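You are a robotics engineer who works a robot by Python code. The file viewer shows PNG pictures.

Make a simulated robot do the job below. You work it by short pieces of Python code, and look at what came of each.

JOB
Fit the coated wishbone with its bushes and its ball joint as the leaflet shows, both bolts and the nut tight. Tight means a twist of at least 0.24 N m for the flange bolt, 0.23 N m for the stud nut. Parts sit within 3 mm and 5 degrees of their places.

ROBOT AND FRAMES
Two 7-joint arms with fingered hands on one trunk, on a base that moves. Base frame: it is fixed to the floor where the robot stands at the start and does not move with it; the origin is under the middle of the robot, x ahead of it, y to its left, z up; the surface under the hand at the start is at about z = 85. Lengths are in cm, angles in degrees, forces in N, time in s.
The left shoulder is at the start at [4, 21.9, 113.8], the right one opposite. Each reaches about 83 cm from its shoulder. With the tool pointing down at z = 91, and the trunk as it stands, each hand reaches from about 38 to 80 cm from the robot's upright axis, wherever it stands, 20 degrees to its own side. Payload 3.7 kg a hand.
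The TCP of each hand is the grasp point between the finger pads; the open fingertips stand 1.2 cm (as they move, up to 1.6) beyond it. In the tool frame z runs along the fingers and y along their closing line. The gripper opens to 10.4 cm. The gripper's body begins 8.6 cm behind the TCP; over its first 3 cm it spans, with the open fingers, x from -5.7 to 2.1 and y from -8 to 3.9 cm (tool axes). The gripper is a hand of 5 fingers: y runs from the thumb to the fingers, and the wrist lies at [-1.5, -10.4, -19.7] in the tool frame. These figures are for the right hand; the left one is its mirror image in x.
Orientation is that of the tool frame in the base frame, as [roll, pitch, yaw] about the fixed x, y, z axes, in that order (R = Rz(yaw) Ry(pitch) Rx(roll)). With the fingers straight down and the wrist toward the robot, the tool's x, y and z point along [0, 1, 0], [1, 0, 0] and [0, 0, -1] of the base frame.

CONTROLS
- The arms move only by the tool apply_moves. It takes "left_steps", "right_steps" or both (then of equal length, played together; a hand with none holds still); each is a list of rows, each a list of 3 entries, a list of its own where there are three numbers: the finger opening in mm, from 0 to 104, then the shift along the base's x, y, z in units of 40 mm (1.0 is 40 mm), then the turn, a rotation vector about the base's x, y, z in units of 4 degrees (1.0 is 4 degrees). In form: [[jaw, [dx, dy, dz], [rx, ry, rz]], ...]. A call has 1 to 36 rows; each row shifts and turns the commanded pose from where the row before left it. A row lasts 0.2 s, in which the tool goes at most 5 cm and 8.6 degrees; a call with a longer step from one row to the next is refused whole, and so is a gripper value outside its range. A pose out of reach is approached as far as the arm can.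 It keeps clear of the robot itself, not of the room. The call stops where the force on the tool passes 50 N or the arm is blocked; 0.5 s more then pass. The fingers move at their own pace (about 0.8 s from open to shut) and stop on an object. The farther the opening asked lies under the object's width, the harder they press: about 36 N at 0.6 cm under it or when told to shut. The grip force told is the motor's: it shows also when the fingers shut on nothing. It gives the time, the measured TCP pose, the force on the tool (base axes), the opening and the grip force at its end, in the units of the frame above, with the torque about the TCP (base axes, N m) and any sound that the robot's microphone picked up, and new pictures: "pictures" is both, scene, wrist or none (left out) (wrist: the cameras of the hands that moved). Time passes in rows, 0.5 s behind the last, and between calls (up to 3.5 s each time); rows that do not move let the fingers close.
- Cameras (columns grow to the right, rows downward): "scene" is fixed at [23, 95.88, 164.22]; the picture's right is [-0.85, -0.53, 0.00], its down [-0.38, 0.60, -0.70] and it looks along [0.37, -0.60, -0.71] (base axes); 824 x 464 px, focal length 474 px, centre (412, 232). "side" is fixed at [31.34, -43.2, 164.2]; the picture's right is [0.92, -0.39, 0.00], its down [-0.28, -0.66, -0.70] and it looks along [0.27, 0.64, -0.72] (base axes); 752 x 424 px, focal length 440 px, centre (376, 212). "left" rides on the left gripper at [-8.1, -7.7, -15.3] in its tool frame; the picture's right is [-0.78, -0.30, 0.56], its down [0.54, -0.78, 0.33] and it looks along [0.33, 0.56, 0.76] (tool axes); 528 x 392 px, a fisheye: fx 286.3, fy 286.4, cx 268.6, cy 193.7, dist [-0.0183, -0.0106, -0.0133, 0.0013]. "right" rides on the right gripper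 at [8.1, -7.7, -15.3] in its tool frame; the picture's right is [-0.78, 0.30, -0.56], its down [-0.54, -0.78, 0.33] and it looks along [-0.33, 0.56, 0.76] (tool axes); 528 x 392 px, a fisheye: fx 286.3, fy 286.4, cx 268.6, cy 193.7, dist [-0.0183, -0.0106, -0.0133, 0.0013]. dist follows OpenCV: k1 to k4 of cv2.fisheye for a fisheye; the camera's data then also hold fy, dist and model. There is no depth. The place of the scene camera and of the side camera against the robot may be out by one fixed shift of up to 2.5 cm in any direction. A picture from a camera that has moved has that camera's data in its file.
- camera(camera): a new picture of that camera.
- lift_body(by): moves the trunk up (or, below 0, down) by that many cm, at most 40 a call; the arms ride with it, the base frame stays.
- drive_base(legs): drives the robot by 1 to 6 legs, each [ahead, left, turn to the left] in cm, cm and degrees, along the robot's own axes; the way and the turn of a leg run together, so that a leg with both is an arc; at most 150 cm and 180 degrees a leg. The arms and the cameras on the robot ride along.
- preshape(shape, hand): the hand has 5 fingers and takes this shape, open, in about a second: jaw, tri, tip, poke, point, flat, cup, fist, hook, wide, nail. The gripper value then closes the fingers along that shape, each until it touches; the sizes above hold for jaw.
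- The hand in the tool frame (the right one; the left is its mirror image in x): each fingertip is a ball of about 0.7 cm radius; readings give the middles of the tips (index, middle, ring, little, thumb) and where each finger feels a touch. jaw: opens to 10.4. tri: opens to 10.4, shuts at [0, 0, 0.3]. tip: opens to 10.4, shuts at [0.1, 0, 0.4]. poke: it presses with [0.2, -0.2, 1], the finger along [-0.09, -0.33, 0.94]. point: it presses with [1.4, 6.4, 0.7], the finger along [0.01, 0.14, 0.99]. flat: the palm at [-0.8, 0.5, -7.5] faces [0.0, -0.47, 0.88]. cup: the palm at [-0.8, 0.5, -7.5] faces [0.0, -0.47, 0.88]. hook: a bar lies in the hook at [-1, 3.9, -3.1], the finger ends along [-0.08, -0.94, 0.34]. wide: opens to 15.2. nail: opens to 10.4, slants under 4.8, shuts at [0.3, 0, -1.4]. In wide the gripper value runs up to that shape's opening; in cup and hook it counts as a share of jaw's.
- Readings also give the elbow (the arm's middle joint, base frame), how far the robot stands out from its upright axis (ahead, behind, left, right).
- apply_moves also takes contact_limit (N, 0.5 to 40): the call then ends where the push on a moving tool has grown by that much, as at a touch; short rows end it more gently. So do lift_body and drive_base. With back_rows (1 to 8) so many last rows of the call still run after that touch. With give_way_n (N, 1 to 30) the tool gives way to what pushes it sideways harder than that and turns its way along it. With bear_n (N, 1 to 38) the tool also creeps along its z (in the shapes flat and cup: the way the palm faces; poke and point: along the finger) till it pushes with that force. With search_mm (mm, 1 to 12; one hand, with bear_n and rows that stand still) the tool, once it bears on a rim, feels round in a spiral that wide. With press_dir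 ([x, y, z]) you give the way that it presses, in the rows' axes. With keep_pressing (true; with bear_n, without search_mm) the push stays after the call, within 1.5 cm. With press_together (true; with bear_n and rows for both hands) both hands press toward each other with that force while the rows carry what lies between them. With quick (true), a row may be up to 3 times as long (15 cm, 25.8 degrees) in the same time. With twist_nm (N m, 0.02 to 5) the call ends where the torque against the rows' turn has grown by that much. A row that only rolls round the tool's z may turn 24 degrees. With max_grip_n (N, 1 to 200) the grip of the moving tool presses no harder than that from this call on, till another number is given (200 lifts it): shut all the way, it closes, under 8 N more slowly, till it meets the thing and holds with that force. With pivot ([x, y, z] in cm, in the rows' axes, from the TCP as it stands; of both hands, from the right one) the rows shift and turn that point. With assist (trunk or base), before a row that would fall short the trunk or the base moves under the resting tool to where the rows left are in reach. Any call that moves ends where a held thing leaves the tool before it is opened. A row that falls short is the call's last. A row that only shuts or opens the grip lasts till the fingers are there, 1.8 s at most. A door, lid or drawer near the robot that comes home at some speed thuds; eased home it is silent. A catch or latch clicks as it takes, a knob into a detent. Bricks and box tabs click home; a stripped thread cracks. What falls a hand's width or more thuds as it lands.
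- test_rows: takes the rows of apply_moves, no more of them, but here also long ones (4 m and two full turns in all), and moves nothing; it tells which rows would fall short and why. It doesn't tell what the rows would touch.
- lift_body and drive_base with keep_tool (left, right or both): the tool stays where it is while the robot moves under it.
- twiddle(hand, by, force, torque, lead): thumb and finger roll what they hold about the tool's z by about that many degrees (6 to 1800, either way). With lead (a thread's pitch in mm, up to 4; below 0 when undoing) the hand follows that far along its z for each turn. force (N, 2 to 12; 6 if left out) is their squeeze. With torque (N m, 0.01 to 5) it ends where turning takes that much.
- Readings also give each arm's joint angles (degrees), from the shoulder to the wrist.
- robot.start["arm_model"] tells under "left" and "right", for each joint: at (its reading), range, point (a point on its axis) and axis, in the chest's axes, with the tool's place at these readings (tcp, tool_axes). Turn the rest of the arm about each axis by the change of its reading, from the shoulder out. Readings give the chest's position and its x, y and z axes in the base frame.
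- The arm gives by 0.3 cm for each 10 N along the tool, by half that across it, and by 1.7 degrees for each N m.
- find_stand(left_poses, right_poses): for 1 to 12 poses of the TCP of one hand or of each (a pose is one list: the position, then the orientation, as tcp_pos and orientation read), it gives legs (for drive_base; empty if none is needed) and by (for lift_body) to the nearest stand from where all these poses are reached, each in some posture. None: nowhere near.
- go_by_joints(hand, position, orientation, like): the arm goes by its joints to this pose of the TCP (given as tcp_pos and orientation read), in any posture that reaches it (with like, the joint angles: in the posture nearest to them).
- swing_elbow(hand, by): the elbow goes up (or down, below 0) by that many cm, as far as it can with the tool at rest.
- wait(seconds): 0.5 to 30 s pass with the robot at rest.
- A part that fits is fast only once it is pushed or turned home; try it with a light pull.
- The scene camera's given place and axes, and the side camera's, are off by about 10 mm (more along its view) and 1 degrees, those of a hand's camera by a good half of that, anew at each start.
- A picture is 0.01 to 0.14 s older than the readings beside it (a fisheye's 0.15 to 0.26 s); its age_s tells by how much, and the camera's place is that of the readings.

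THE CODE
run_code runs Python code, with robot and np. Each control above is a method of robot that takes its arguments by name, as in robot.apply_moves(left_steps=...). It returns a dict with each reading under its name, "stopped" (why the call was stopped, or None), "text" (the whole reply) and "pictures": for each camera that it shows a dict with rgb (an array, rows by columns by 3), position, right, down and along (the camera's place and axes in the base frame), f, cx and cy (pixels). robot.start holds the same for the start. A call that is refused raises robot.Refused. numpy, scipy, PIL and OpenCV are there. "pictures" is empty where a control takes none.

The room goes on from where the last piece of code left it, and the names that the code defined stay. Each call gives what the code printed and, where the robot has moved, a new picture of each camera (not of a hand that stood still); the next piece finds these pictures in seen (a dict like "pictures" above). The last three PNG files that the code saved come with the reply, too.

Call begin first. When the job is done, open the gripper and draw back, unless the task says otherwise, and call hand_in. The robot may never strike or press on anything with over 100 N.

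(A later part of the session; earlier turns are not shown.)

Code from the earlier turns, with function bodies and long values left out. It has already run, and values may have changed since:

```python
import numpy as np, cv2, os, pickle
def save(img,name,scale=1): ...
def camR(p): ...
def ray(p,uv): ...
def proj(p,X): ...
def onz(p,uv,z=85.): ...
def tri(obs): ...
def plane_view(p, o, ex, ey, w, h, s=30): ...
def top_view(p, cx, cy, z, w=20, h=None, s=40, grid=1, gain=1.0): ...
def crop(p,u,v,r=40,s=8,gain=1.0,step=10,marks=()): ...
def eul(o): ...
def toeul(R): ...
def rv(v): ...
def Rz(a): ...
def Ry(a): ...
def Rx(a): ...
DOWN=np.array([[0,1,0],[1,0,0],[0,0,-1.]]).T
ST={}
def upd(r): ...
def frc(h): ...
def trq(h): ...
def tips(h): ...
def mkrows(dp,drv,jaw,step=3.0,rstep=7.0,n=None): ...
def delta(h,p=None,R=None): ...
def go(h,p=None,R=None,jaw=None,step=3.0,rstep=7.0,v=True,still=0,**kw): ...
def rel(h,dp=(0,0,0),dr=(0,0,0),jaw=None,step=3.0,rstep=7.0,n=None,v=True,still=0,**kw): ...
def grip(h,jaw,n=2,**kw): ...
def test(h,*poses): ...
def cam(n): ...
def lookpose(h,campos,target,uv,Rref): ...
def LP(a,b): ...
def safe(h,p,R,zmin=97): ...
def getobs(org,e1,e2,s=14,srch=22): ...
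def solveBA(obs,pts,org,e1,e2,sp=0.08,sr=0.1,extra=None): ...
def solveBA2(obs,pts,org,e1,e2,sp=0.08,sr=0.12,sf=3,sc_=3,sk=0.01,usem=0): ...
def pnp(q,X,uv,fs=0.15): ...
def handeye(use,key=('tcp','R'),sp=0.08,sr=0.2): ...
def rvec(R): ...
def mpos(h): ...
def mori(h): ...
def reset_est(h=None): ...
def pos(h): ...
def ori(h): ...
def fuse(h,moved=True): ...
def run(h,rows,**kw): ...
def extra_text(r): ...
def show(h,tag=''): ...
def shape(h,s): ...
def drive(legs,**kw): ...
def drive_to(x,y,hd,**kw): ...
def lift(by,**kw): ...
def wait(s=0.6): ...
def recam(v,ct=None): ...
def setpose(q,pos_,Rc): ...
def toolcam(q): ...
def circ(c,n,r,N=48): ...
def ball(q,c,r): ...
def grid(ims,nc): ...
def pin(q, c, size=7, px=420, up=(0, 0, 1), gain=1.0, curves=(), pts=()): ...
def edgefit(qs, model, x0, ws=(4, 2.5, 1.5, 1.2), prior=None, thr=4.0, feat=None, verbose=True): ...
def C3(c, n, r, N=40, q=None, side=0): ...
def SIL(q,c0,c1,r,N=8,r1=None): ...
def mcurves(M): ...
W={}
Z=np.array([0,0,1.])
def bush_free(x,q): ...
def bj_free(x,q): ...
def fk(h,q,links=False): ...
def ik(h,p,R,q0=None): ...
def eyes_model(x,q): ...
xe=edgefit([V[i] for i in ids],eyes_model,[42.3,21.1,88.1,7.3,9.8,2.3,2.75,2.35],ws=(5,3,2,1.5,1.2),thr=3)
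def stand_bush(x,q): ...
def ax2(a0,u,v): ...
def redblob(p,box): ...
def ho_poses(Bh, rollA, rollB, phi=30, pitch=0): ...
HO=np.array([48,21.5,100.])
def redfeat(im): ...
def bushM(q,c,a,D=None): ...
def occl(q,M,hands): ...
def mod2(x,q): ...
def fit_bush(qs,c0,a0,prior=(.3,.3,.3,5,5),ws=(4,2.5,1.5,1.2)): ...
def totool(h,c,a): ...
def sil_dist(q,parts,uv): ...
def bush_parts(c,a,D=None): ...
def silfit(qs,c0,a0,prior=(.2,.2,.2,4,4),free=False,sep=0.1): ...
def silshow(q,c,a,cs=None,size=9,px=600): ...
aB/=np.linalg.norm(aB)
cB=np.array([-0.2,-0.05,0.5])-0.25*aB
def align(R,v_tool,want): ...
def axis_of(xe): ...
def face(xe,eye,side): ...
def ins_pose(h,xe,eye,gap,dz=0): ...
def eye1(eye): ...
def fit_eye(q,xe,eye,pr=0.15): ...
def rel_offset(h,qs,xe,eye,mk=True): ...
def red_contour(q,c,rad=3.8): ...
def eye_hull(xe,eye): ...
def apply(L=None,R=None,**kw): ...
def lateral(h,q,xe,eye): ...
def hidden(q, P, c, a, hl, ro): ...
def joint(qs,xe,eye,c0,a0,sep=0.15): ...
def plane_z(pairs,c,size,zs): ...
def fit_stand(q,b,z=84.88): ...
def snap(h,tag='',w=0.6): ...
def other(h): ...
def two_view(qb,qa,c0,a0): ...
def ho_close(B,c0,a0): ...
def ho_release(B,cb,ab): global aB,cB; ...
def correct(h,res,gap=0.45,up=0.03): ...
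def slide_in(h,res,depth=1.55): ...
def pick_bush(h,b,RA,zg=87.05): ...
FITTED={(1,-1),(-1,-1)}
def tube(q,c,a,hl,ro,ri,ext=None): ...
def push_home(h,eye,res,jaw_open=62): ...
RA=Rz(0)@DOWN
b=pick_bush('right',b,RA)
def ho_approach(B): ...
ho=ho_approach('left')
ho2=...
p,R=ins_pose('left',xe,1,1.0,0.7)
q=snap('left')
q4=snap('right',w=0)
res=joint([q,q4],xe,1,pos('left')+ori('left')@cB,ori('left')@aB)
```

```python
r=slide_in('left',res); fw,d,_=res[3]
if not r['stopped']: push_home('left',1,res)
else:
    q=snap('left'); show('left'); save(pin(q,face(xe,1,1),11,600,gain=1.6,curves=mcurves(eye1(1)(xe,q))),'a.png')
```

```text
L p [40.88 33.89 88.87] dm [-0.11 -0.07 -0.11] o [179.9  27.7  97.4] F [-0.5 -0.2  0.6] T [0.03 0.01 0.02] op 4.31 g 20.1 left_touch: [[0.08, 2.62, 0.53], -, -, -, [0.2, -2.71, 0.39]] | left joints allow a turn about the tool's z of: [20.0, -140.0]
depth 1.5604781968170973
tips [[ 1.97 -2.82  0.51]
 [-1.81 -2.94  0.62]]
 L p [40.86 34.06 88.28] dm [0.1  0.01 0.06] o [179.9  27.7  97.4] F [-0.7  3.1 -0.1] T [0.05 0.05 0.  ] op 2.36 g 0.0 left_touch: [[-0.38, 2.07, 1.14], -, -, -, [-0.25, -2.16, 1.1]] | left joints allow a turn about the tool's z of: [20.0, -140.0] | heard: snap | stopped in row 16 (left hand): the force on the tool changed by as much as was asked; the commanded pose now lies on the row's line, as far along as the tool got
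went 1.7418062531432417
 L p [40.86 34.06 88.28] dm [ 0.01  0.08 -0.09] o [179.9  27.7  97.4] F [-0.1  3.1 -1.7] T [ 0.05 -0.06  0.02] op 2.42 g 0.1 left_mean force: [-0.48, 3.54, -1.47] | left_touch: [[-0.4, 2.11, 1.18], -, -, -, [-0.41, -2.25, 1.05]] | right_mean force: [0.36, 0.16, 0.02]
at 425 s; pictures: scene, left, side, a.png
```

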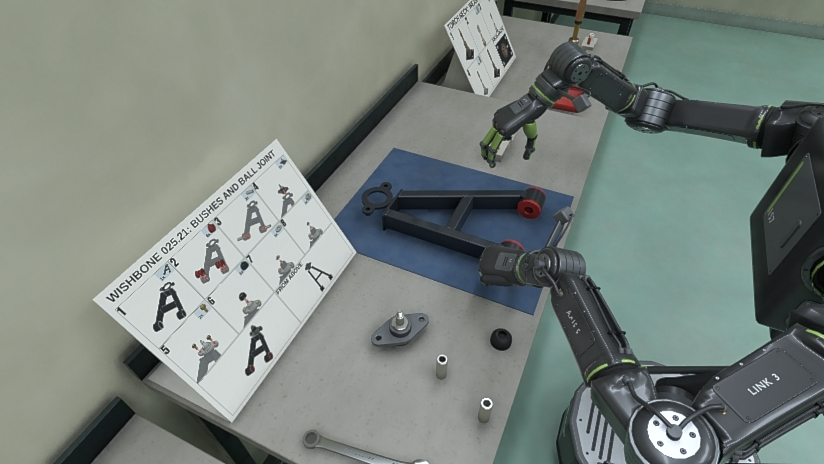

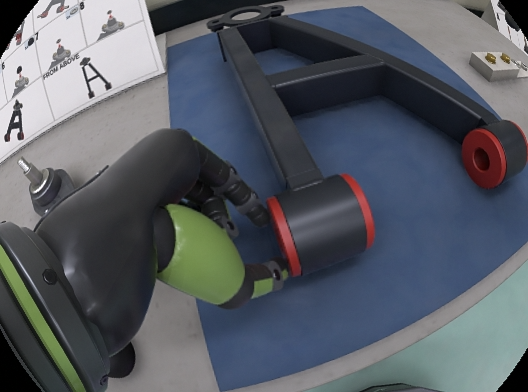

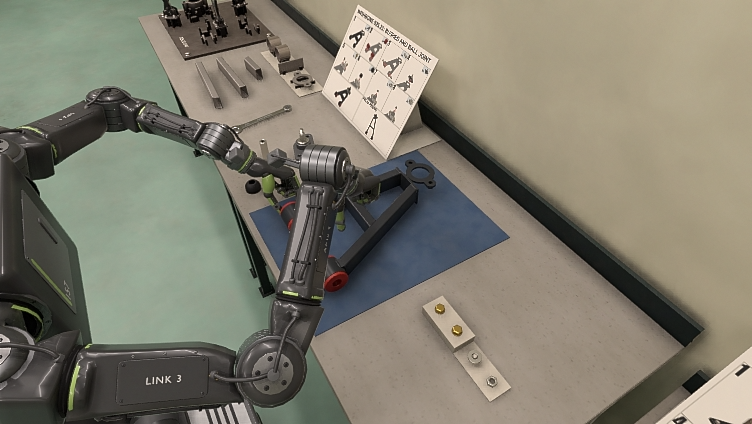

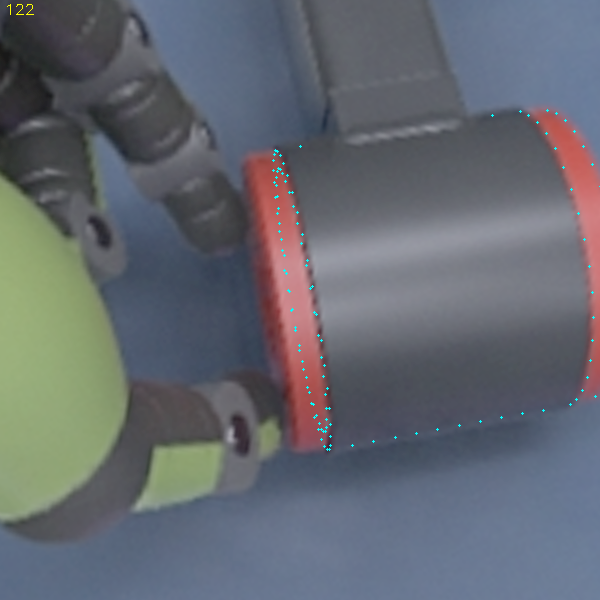

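```python
FITTED.add((1,1))
rel('left',-1.5*d,n=2,v=False); rel('left',[0,0,16],v=False)
go('right',[48,0,108],Rz(10)@DOWN,v=False)
def sl_stand(x,q):
    c=np.array([x[0],x[1],0]); return [C3(c+x[2]*Z,Z,x[3],24,q,-1),C3(c+x[2]*Z,Z,x[4],20),SIL(q,c+85.3*Z,c+(x[2]-.3)*Z,x[3],8),C3(c+84.88*Z,Z,x[3],24,q,1)]
ids=[0,4,5,10,13,14,16]
xs1=edgefit([W[i] for i in ids],sl_stand,[40.64,60.02,90.3,0.97,0.62],ws=(3,2,1.2,1))
xs2=edgefit([W[i] for i in (0,12,14)],sl_stand,[30.73,62.95,xs1[2],xs1[3],xs1[4]],ws=(3,2,1.2,1),prior=[1,1,.02,.01,.01])
save(grid([pin(W[i],[xs1[0],xs1[1],88],7,400,curves=mcurves(sl_stand(xs1,W[i]))) for i in ids]+[pin(W[12],[xs2[0],xs2[1],88],7,400,curves=mcurves(sl_stand(xs2,W[12])))],4),'a.png')
def ik_at(h,p,R,base,q0=(80,50,-33,100,66,-100,38),z=113.8):
    sv=ST['chest position'],ST['chest axes']
    ST['chest position']=[base[0]+0.3,base[1],z]; ST['chest axes']=Rz(base[2]).T.tolist()
    q,e=ik(h,np.array(p,float),R,q0); el=fk(h,q,1)[2][3]
    ST['chest position'],ST['chest axes']=sv
    return q,e,el
for base in((-20,35,8),(-20,50,8),(-25,25,8)):
    for yaw in(7.5,30,50): print('L',base,yaw,*ik_at('left',[30.7,63,89],Rz(yaw)@Rx(45)@DOWN,base))
for base in((-14,65,8),(-14,80,8),(-14,55,8)):
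    for yaw in(7.5,-15,-40): print('R',base,yaw,*ik_at('right',[40.6,60,89],Rz(yaw)@Rx(-45)@DOWN,base))
```

```text
fit [40.64 59.93 90.48  0.93  0.62] n [51, 50, 53, 46, 50, 55, 58] med 0.34
fit [30.59 62.92 90.49  0.92  0.62] n [53, 45, 8] med 0.24
L (-20, 35, 8) 7.5 [  69.3   27.3  -81.5   98.1   18.  -108.6   42.7] 0.0 [  6.24  73.58 103.97]
L (-20, 35, 8) 30 [  81.6   17.9  -96.1   80.    38.5 -114.    63.2] 0.0 [ 10.    69.12 109.27]
L (-20, 35, 8) 50 [  87.7    8.6 -107.6   60.1   58.3 -114.    74.1] 0.0 [ 11.84  64.33 112.1 ]
L (-20, 50, 8) 7.5 [  77.6    3.1  -93.1   83.4   29.6 -114.    56.1] 0.0 [ 11.72  76.15 107.04]
L (-20, 50, 8) 30 [  86.5   -7.6 -105.8   61.4   54.  -114.    71.6] 0.0 [ 12.59  70.38 111.52]
L (-20, 50, 8) 50 [  87.1  -18.7 -116.6   34.    71.2 -114.    73.7] 0.01 [ 11.7   64.44 111.57]
L (-25, 25, 8) 7.5 [ 68.1  34.6 -75.4  86.6  16.6 -92.3  31.8] 0.0 [ -1.13  66.91 104.29]
L (-25, 25, 8) 30 [  72.8   23.1  -78.4   67.    19.9 -103.5   42.9] 0.0 [  2.93  61.64 105.5 ]
L (-25, 25, 8) 50 [  76.3   10.4  -78.5   39.6   22.7 -106.6   48.8] 0.0 [  5.88  55.15 106.89]
R (-14, 65, 8) 7.5 [  72.3   13.3  -85.7   89.6   21.1 -113.9   48.6] 0.0 [ 23.41  42.57 104.54]
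R (-14, 65, 8) -15 [  85.7    3.2 -103.2   69.3   49.2 -114.    69.8] 0.0 [ 24.37  48.28 111.09]
R (-14, 65, 8) -40 [  88.2   -9.7 -116.4   38.6   71.7 -114.    75.4] 0.0 [ 22.68  55.05 112.07]
R (-14, 80, 8) 7.5 [  65.2   39.1  -77.8  108.3   16.4 -108.1   40.9] 0.0 [ 19.06  43.69 103.43]
R (-14, 80, 8) -15 [  82.7   30.1  -98.1   92.5   39.2 -114.    65.5] 0.0 [ 22.93  48.57 110.01]
R (-14, 80, 8) -40 [  91.3   19.3 -112.4   70.9   64.1 -114.    80.7] 0.0 [ 24.52  54.3  113.84]
R (-14, 55, 8) 7.5 [  74.7   -5.3  -88.    68.3   23.1 -110.8   49.3] 0.0 [ 22.39  42.8  105.71]
R (-14, 55, 8) -15 [  75.8  -18.7  -84.8   37.9   24.9 -113.6   54.9] 0.0 [ 19.66  49.62 106.9 ]
R (-14, 55, 8) -40 [  82.2  -22.   -97.1   24.    50.4 -114.    70.8] 2.9 [ 19.23  51.24 109.8 ]
at 430 s; pictures: scene, right, left, side, a.png
```

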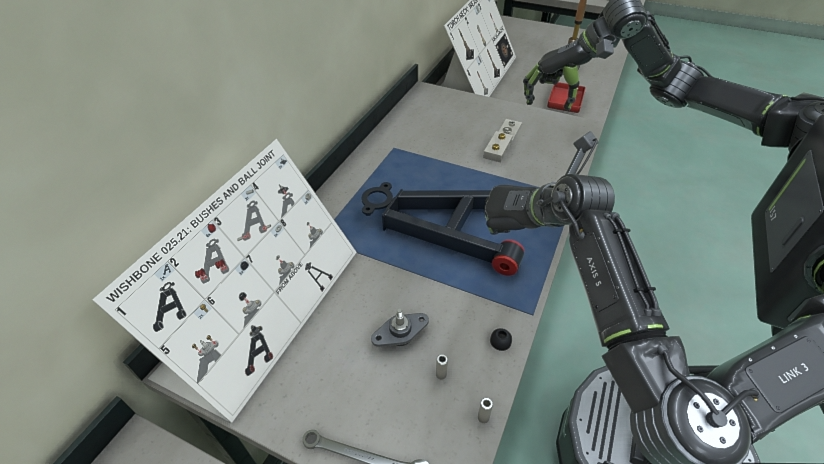

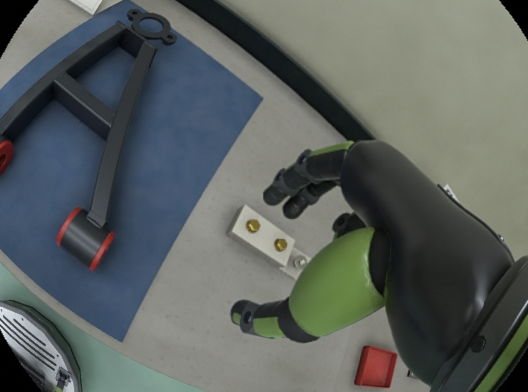

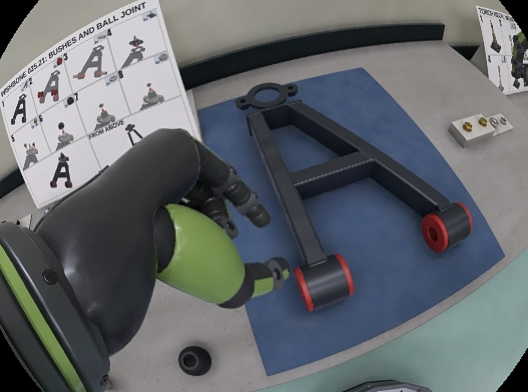

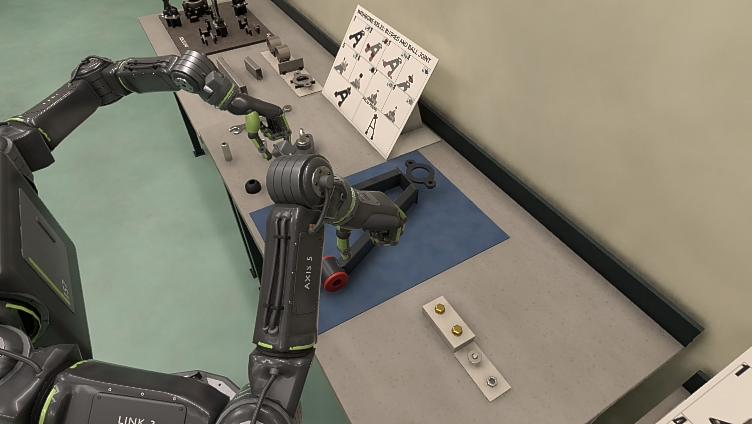

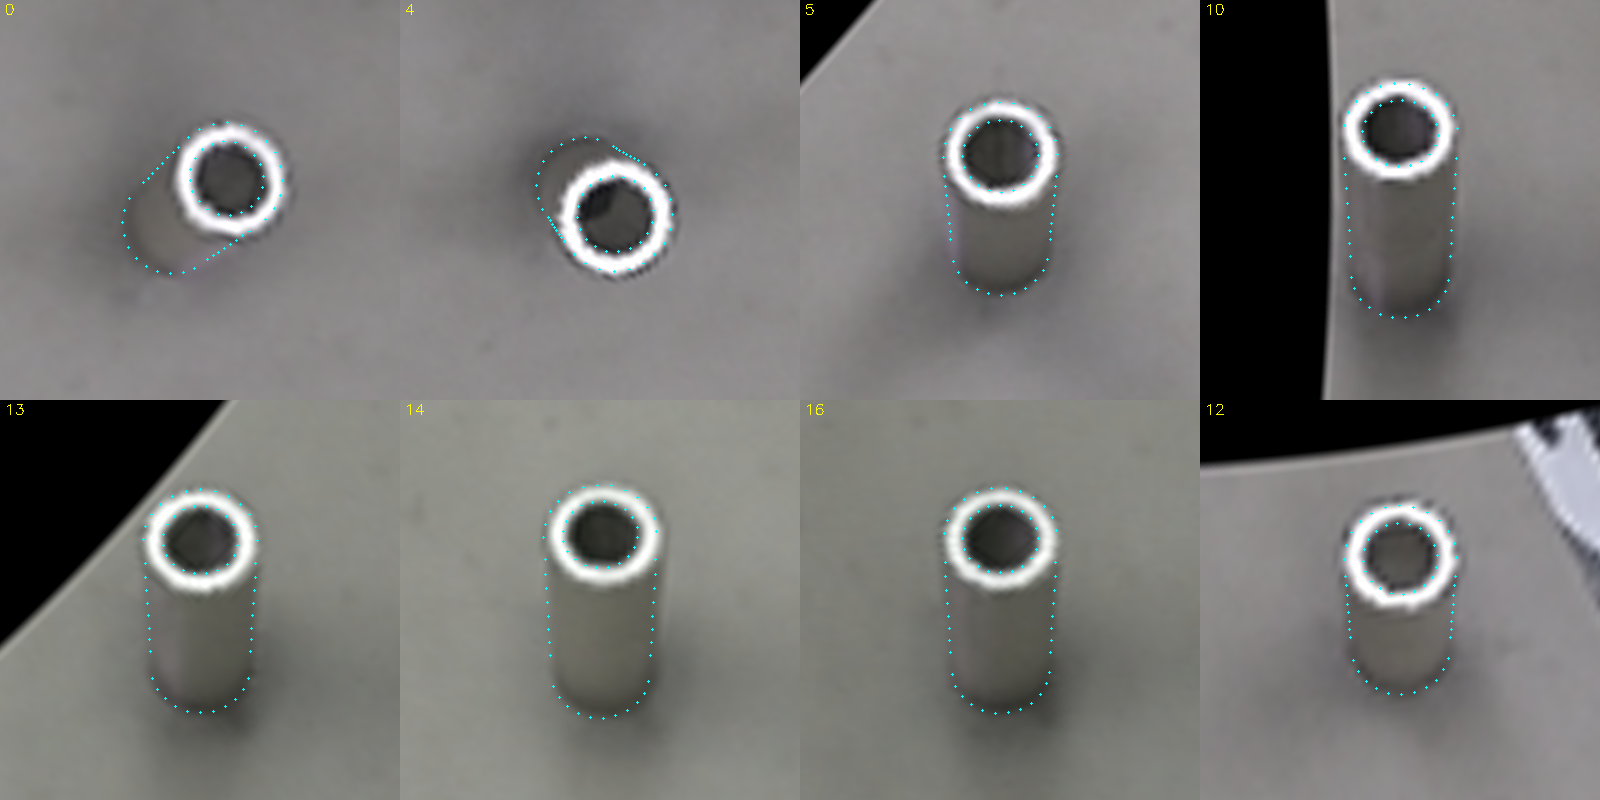

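```python
go('left',[46,42,108],Rz(5)@DOWN,jaw=44,v=False)
drive_to(-25,23,7.8)
RS=Rz(5)@Rx(45)@DOWN
s=np.array([30.65,62.93,0])
test('left',(s+[0,-4,104],RS),(s+[0,0,96],RS),(s+[0,0,89],RS))
print(ik('left',s+[0,0,89],RS))
```

```text
base [-25.11, 23.09, 7.6] None 
5 rows: every row is in reach
left fingertips at the last pose, as now bent (base frame): [[33.4, 63.6, 88.7], [30.4, 60.3, 92.9], [30.1, 60.9, 94.6], [29.9, 61.1, 95.9], [27.6, 63.0, 88.7]]
(array([  86.6,   38.6, -103.6,   88.6,   31.3,  -82. ,   44.7]), 0.0)
at 433 s; pictures: scene, right, left, side
```

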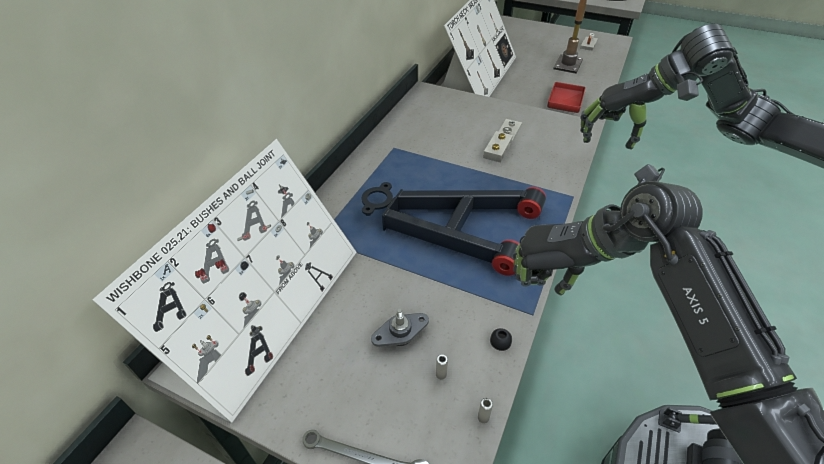

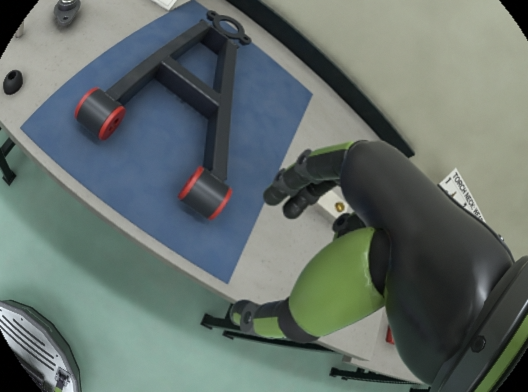

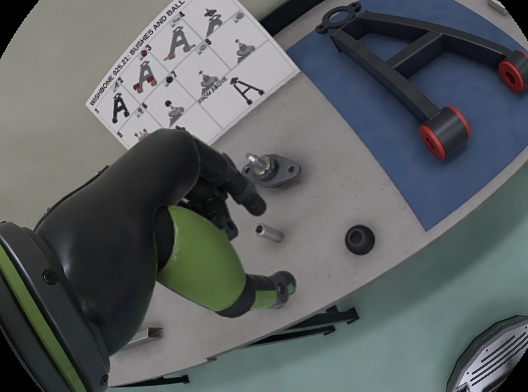

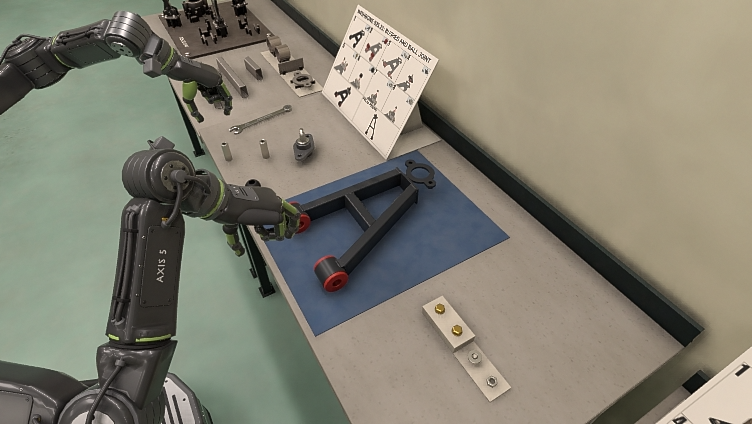

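```python
go('left',s+[0,-2,104],RS); q1=snap('left')
go('left',s+[0,0,93.5],RS,step=2); q2=snap('left',w=1)
xs=edgefit([q1,q2],sl_stand,[30.65,62.93,90.42,0.92,0.62],ws=(4,2,1.2,1),prior=[1,1,.05,.01,.01])
xs_=edgefit([q2],sl_stand,xs,ws=(2,1.2,1),prior=[.05,.05,.02,.01,.01])
save(grid([pin(q,[xs[0],xs[1],89],12,600,curves=mcurves(sl_stand(xs,q))) for q in(q1,q2)],2),'a.png'); print(ST['left_fingertips'],ST['left_elbow'])
```

```text
L p [ 30.58  60.94 103.95] dm [-0.07  0.02 -0.04] o [180.  -44.9  95. ] F [ 0.1  0.4 -0.5] T [0.   0.02 0.02] op 4.29 g 0.1 left joints allow a turn about the tool's z of: [100.0, -100.0]
 L p [30.68 62.97 93.46] dm [ 0.05  0.08 -0.07] o [180.  -44.9  95. ] F [-0.7 -0.3  0. ] T [0.02 0.   0.  ] op 4.29 g 0.0 left joints allow a turn about the tool's z of: [110.0, -110.0]
fit [30.87 63.3  90.44  1.    0.6 ] n [57, 53] med 0.16
fit [30.87 63.33 90.45  1.    0.6 ] n [54] med 0.23
[[0.05, 2.89, 0.4], [0.86, -0.37, -4.66], [2.42, -0.65, -5.47], [3.62, -0.76, -6.23], [-0.04, -3.03, 0.31]] [-1.23, 67.57, 114.19]
at 438 s; pictures: scene, left, side, a.png
```

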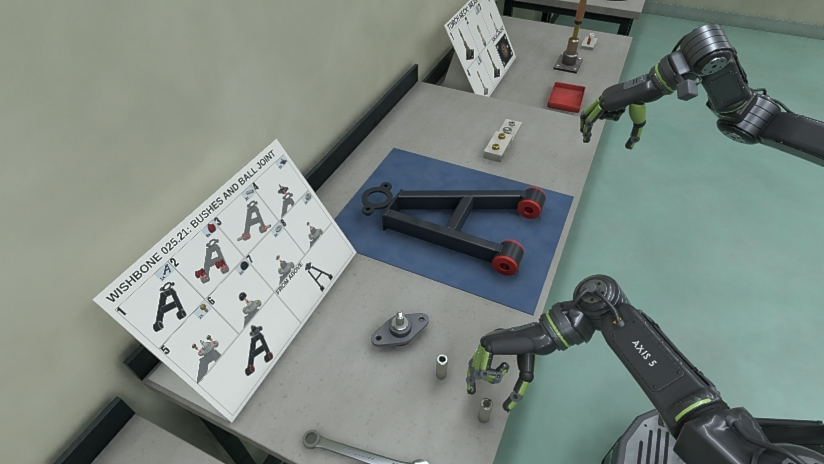

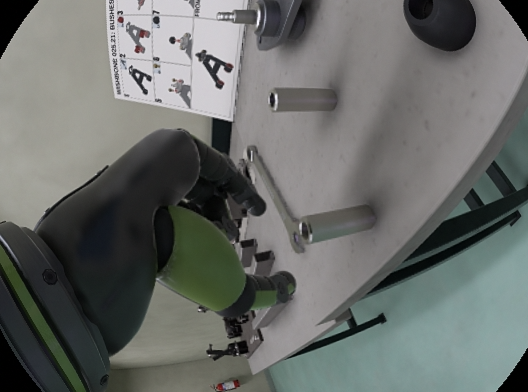

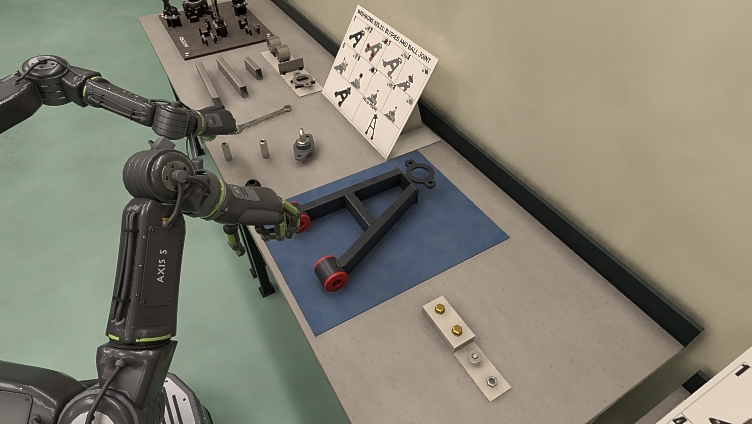

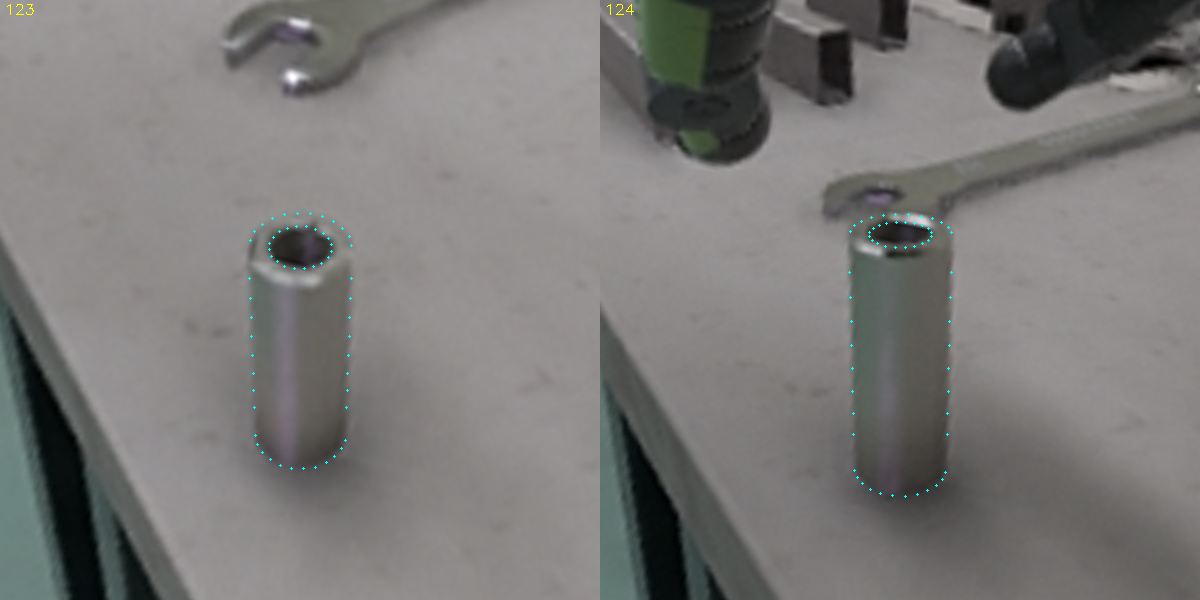

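```python
SLN=5.5
def sleeveM(q,c,a,r=1.0,L=SLN,skip=None):
    # c: centre of the trailing end, a: towards the leading end
    M=[]; v=q['position']-c; s=v@a
    for e,sg in((c,-1),(c+L*a,1)):
        facing=(q['position']-e)@a*sg>1.0
        m=C3(e,a,0.6,16); M.append((m[0],m[1],m[2]&((q['position']-e)@a*sg>3)))
        M.append(C3(e,a,r-0.1,24,q,-1 if facing else 1))
    M.append(SIL(q,c,c+L*a,r,14))
    return M
go('left',s+[0,-4,92.5],RS,step=2); q3=snap('left',w=1)
xs=edgefit([q1,q2,q3],lambda x,q:sleeveM(q,x[:3],-Z,x[3],x[4]),[30.8,63.2,90.42,1.0,5.55],ws=(3,2,1.2,1))
save(grid([pin(q,[xs[0],xs[1],88],8,500,curves=mcurves(sleeveM(q,xs[:3],-Z,xs[3],xs[4]))) for q in(q1,q2,q3)],3),'a.png')
```

```text
L p [30.63 58.98 92.5 ] dm [-0.06  0.14  0.02] o [180. -45.  95.] F [-0.7 -0.2 -0.2] T [0.03 0.06 0.  ] op 4.29 g 0.1 left joints allow a turn about the tool's z of: [110.0, -110.0]
fit [30.84 63.22 90.52  1.    5.7 ] n [61, 64, 61] med 0.2
at 441 s; pictures: scene, left, side, a.png
```

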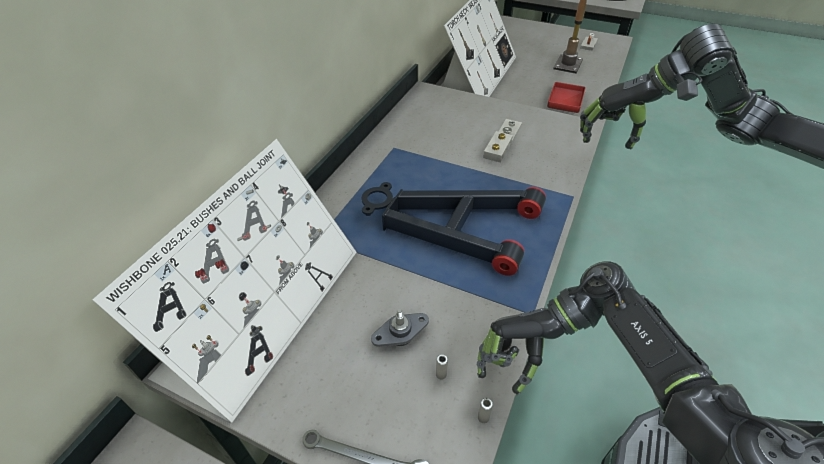

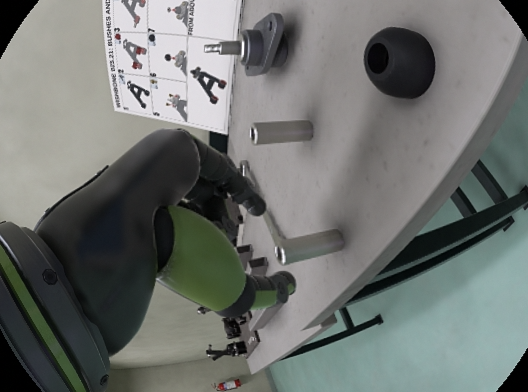

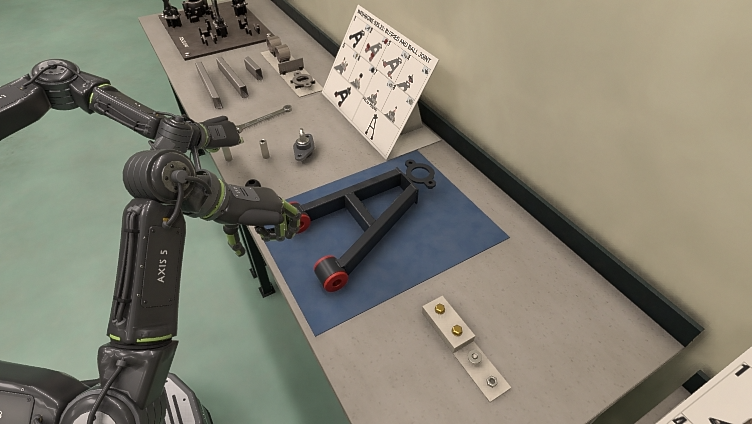

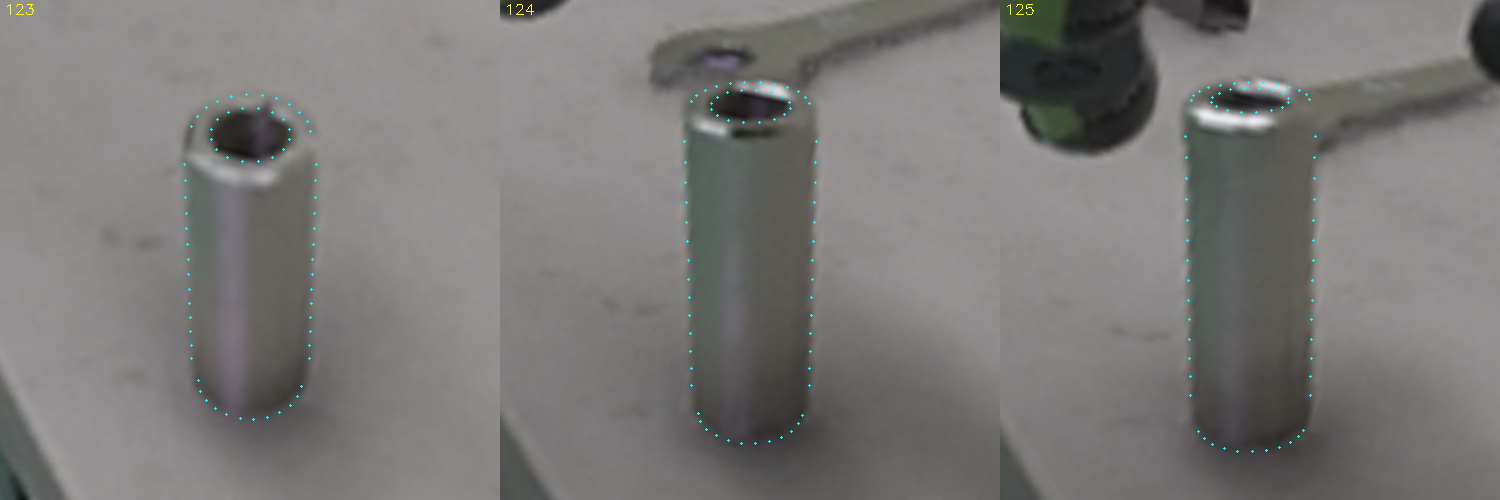

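```python
s=np.array([30.82,63.17,88.9]); PIN=np.array([0,-0.06,0.38])
p=s-RS@PIN
go('left',p+[0,0,4],RS,step=2,v=False)
r=go('left',p,RS,step=1,contact_limit=3)
grip('left',30,v=False)
q=snap('left',w=1); print(ST['left_fingertips'])
x2=edgefit([q],lambda x,q:sleeveM(q,x[:3],-Z,1.0,5.65),xs[:3],ws=(3,2,1.2,1),prior=[.05]*3)
save(pin(q,s,9,700,curves=mcurves(sleeveM(q,x2[:3],-Z,1.0,5.65)),pts=[tips('left')[[0,4]]]),'a.png')
```

```text
L p [30.9  62.91 89.2 ] dm [-0.    0.02  0.15] o [180.  -45.1  95. ] F [ 0.  -0.2  0.1] T [-0.02  0.03 -0.03] op 4.29 g 0.2 left joints allow a turn about the tool's z of: [100.0, -100.0]
[[0.04, 2.17, 0.41], [0.86, -0.37, -4.66], [2.47, -0.7, -5.57], [3.68, -0.72, -6.22], [-0.03, -2.34, 0.27]]
fit [30.84 63.21 90.48] n [55] med 0.15
at 446 s; pictures: scene, left, side, a.png
```

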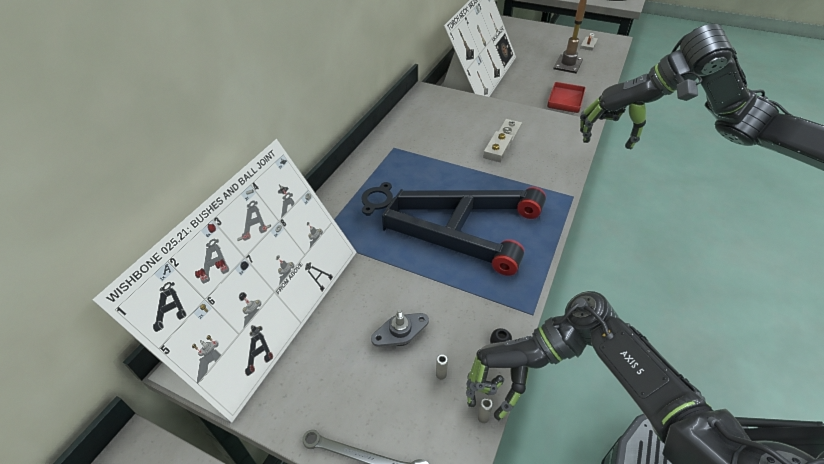

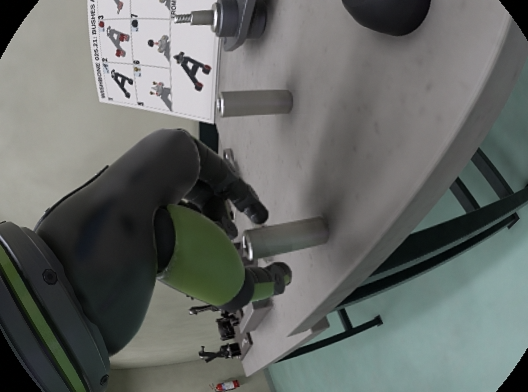

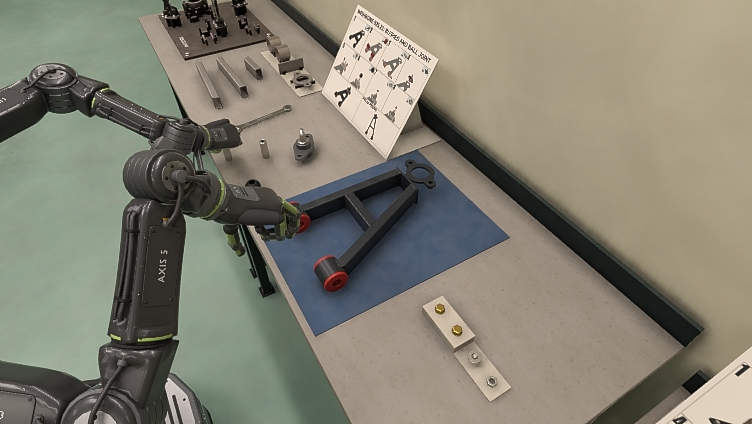

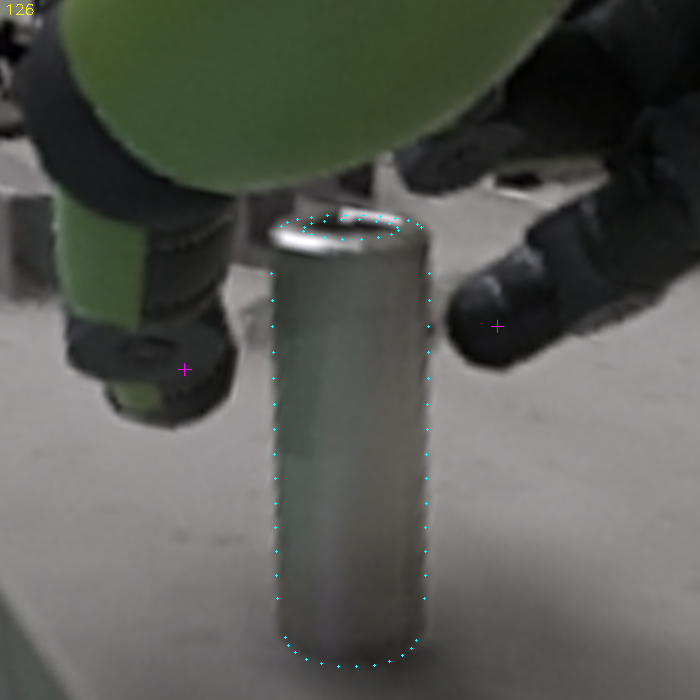

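```python
grip('left',0,n=4,max_grip_n=6); print(ST['left_fingertips'])
grip('left',0,n=3,max_grip_n=22); print(ST['left_fingertips'])
q=snap('left'); im1=pin(q,s,9,600,curves=mcurves(sleeveM(q,x2[:3],-Z,1.0,5.65)),pts=[tips('left')[[0,4]]])
rel('left',[0,0,1.5],step=0.5)
q=snap('left'); save(grid([im1,pin(q,s+1.5*Z,9,600,curves=mcurves(sleeveM(q,x2[:3]+1.5*Z,-Z,1.0,5.65)))],2),'a.png')
```

```text
L p [30.9  62.91 89.2 ] dm [-0.03  0.04  0.15] o [180.  -45.1  95. ] F [0.2 0.4 0.2] T [ 0.   -0.02 -0.02] op 1.35 g 6.0 left_mean force: [-0.15, -0.25, 0.24] | left_touch: [[-0.14, 0.88, 0.39], -, -, -, [-0.11, -0.98, 0.23]] | right_mean force: [-0.01, 0.08, -0.06] | left joints allow a turn about the tool's z of: [110.0, -100.0]
[[-0.02, 1.43, 0.38], [0.8, -0.31, -5.57], [2.3, -0.63, -6.31], [3.6, -0.78, -6.79], [0.02, -1.56, 0.26]]
 L p [30.9  62.91 89.2 ] dm [-0.03  0.03  0.16] o [180.  -45.1  95. ] F [-0.6  0.2  0.3] T [-0.02 -0.01 -0.01] op 1.26 g 9.9 left_mean force: [-0.51, 0.1, -0.14] | left_touch: [[-0.06, 0.9, 0.3], -, -, -, [-0.1, -0.78, 0.16]] | right_mean force: [0.16, 0.04, -0.09] | left joints allow a turn about the tool's z of: [110.0, -100.0]
[[0.02, 1.26, 0.39], [0.75, -0.28, -5.82], [2.48, -0.39, -6.57], [3.7, -0.43, -7.11], [0.05, -1.42, 0.27]]
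 L p [30.92 62.95 90.69] dm [ 0.08  0.2  -0.02] o [180.  -45.1  95. ] F [ 1.2 -1.  -1. ] T [-0.02 -0.03  0.02] op 1.32 g 22.1 left_touch: [[-0.53, 0.79, 0.34], -, -, -, [-0.15, -0.79, 0.18]] | left joints allow a turn about the tool's z of: [100.0, -110.0]
at 451 s; pictures: scene, left, side, a.png
```

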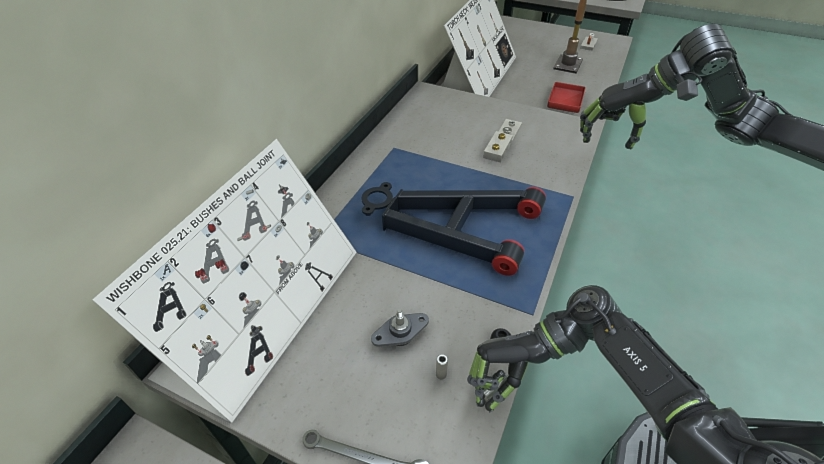

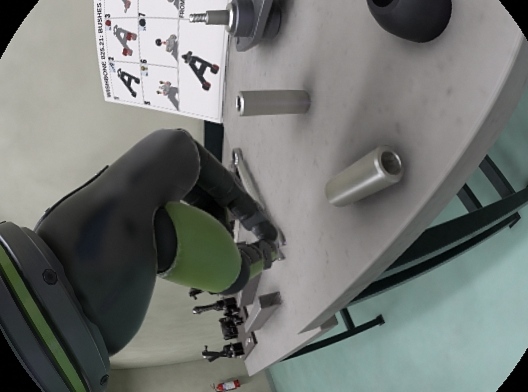

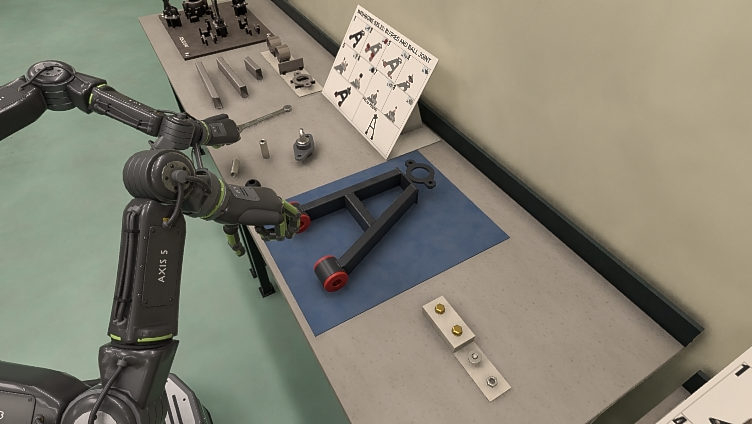

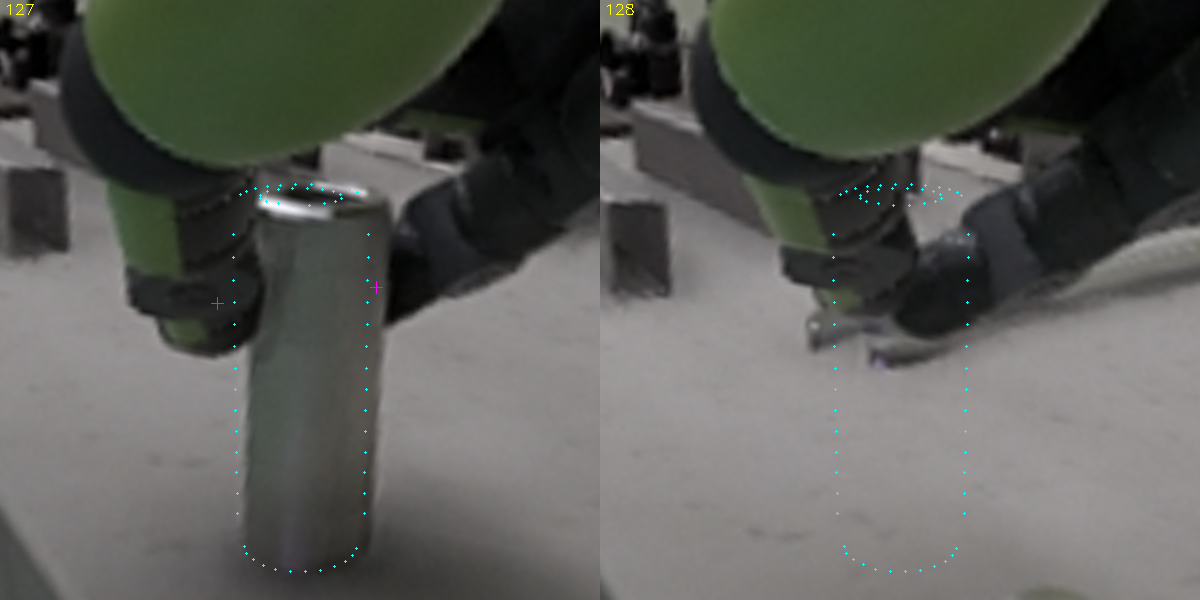

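```python
ims=[]
for k in range(3):
    q=snap('left',w=0.5 if k else 0); print(ST['time_s'],extra_text(ST)); ims.append(q['rgb'])
sd=cam('side'); ims.append(crop(sd,250,170,(66,49),4,step=0))
save(grid(ims,2),'a.png')
```

```text
450.9 left_mean force: [-0.32, 0.22, 0.34] | right_mean force: [-0.18, -0.11, 0.06]
452.0 left_mean force: [0.21, 0.03, 0.16] | right_mean force: [0.06, 0.08, -0.06]
452.5 left_mean force: [0.34, -0.08, 0.45] | right_mean force: [0.08, -0.04, 0.0]
at 452 s; pictures: scene, side, a.png
```

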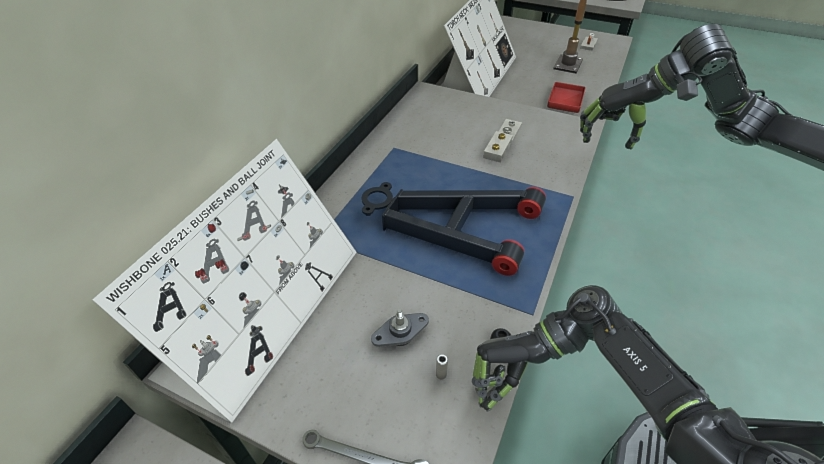

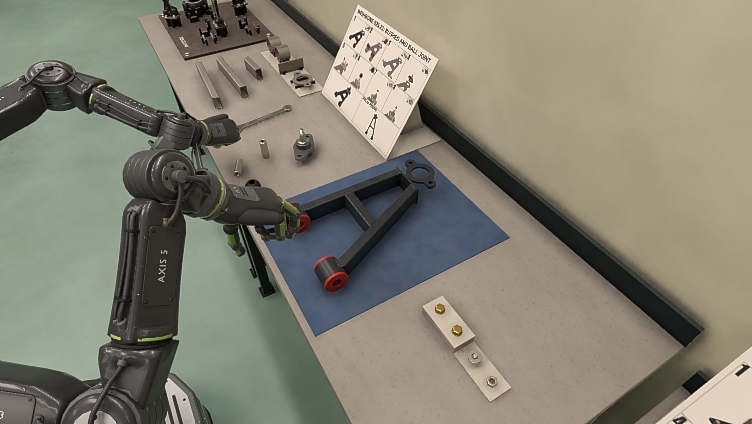

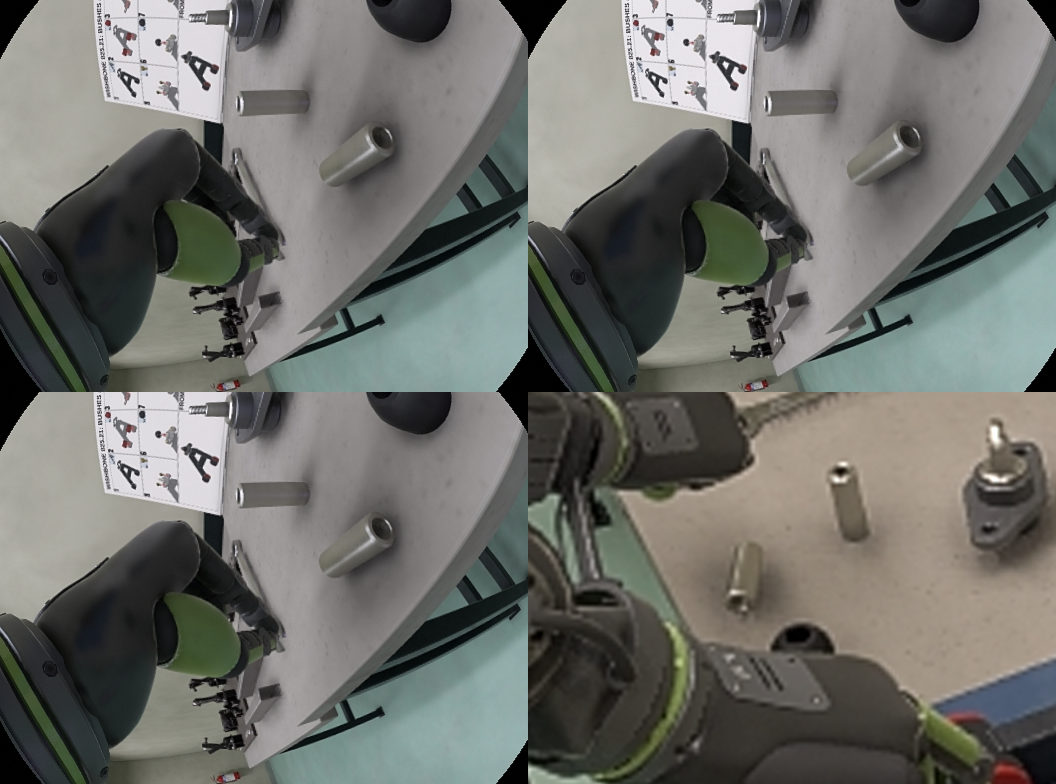

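```python
grip('left',30,v=False)
rel('left',[0,0,10],v=False)
shape('left','tri')
e1=onz(q,(378,136),85.88); e2=onz(q,(330,173),85.88); print(e1,e2,np.linalg.norm(e2-e1))
c=(e1+e2)/2; u=(e2-e1)/np.linalg.norm(e2-e1); psi=np.degrees(np.arctan2(-u[0],u[1])); print(psi)
RS=Rz(psi)@DOWN
go('left',[c[0],c[1],101],RS,jaw=40); q1=snap('left')
go('left',[c[0],c[1],92],RS); q2=snap('left')
def lying(x,q):
    u=np.array([-np.sin(np.radians(x[3])),np.cos(np.radians(x[3])),0]); return sleeveM(q,x[:3]+2.8*u,-u,1.0,5.6)
xl=edgefit([q1,q2],lying,[c[0],c[1],85.88,psi],ws=(6,4,2,1.2,1),prior=[1,1,.05,20])
save(grid([pin(q,xl[:3],12,600,curves=mcurves(lying(xl,q))) for q in(q1,q2)],2),'a.png')
```

```text
left tri 9.53 [[-0.83, 5.32, 0.43], [0.83, 5.6, 0.35], [2.49, -0.71, -5.67], [3.62, -0.86, -6.15], [0.01, -5.89, 0.2]] None
[31.9  54.75 85.88] [33.53 60.16 85.88] 5.6488110054808836
-16.701360056251893
 L p [ 32.71  57.43 101.02] dm [-0.04 -0.15  0.09] o [180.    0.   73.3] F [ 0.   0.2 -0.9] T [-0.01  0.02 -0.01] op 4.08 g 0.1 left joints allow a turn about the tool's z of: [60.0, -130.0]
 L p [32.71 57.44 92.01] dm [-0.02 -0.07  0.03] o [180.    0.   73.3] F [-0.4 -0.7  0.1] T [-0.01  0.01  0.03] op 4.08 g 0.1 left joints allow a turn about the tool's z of: [60.0, -140.0]
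fit [ 33.17  57.36  85.8  -17.84] n [54, 30] med 0.24
at 462 s; pictures: scene, left, side, a.png
```

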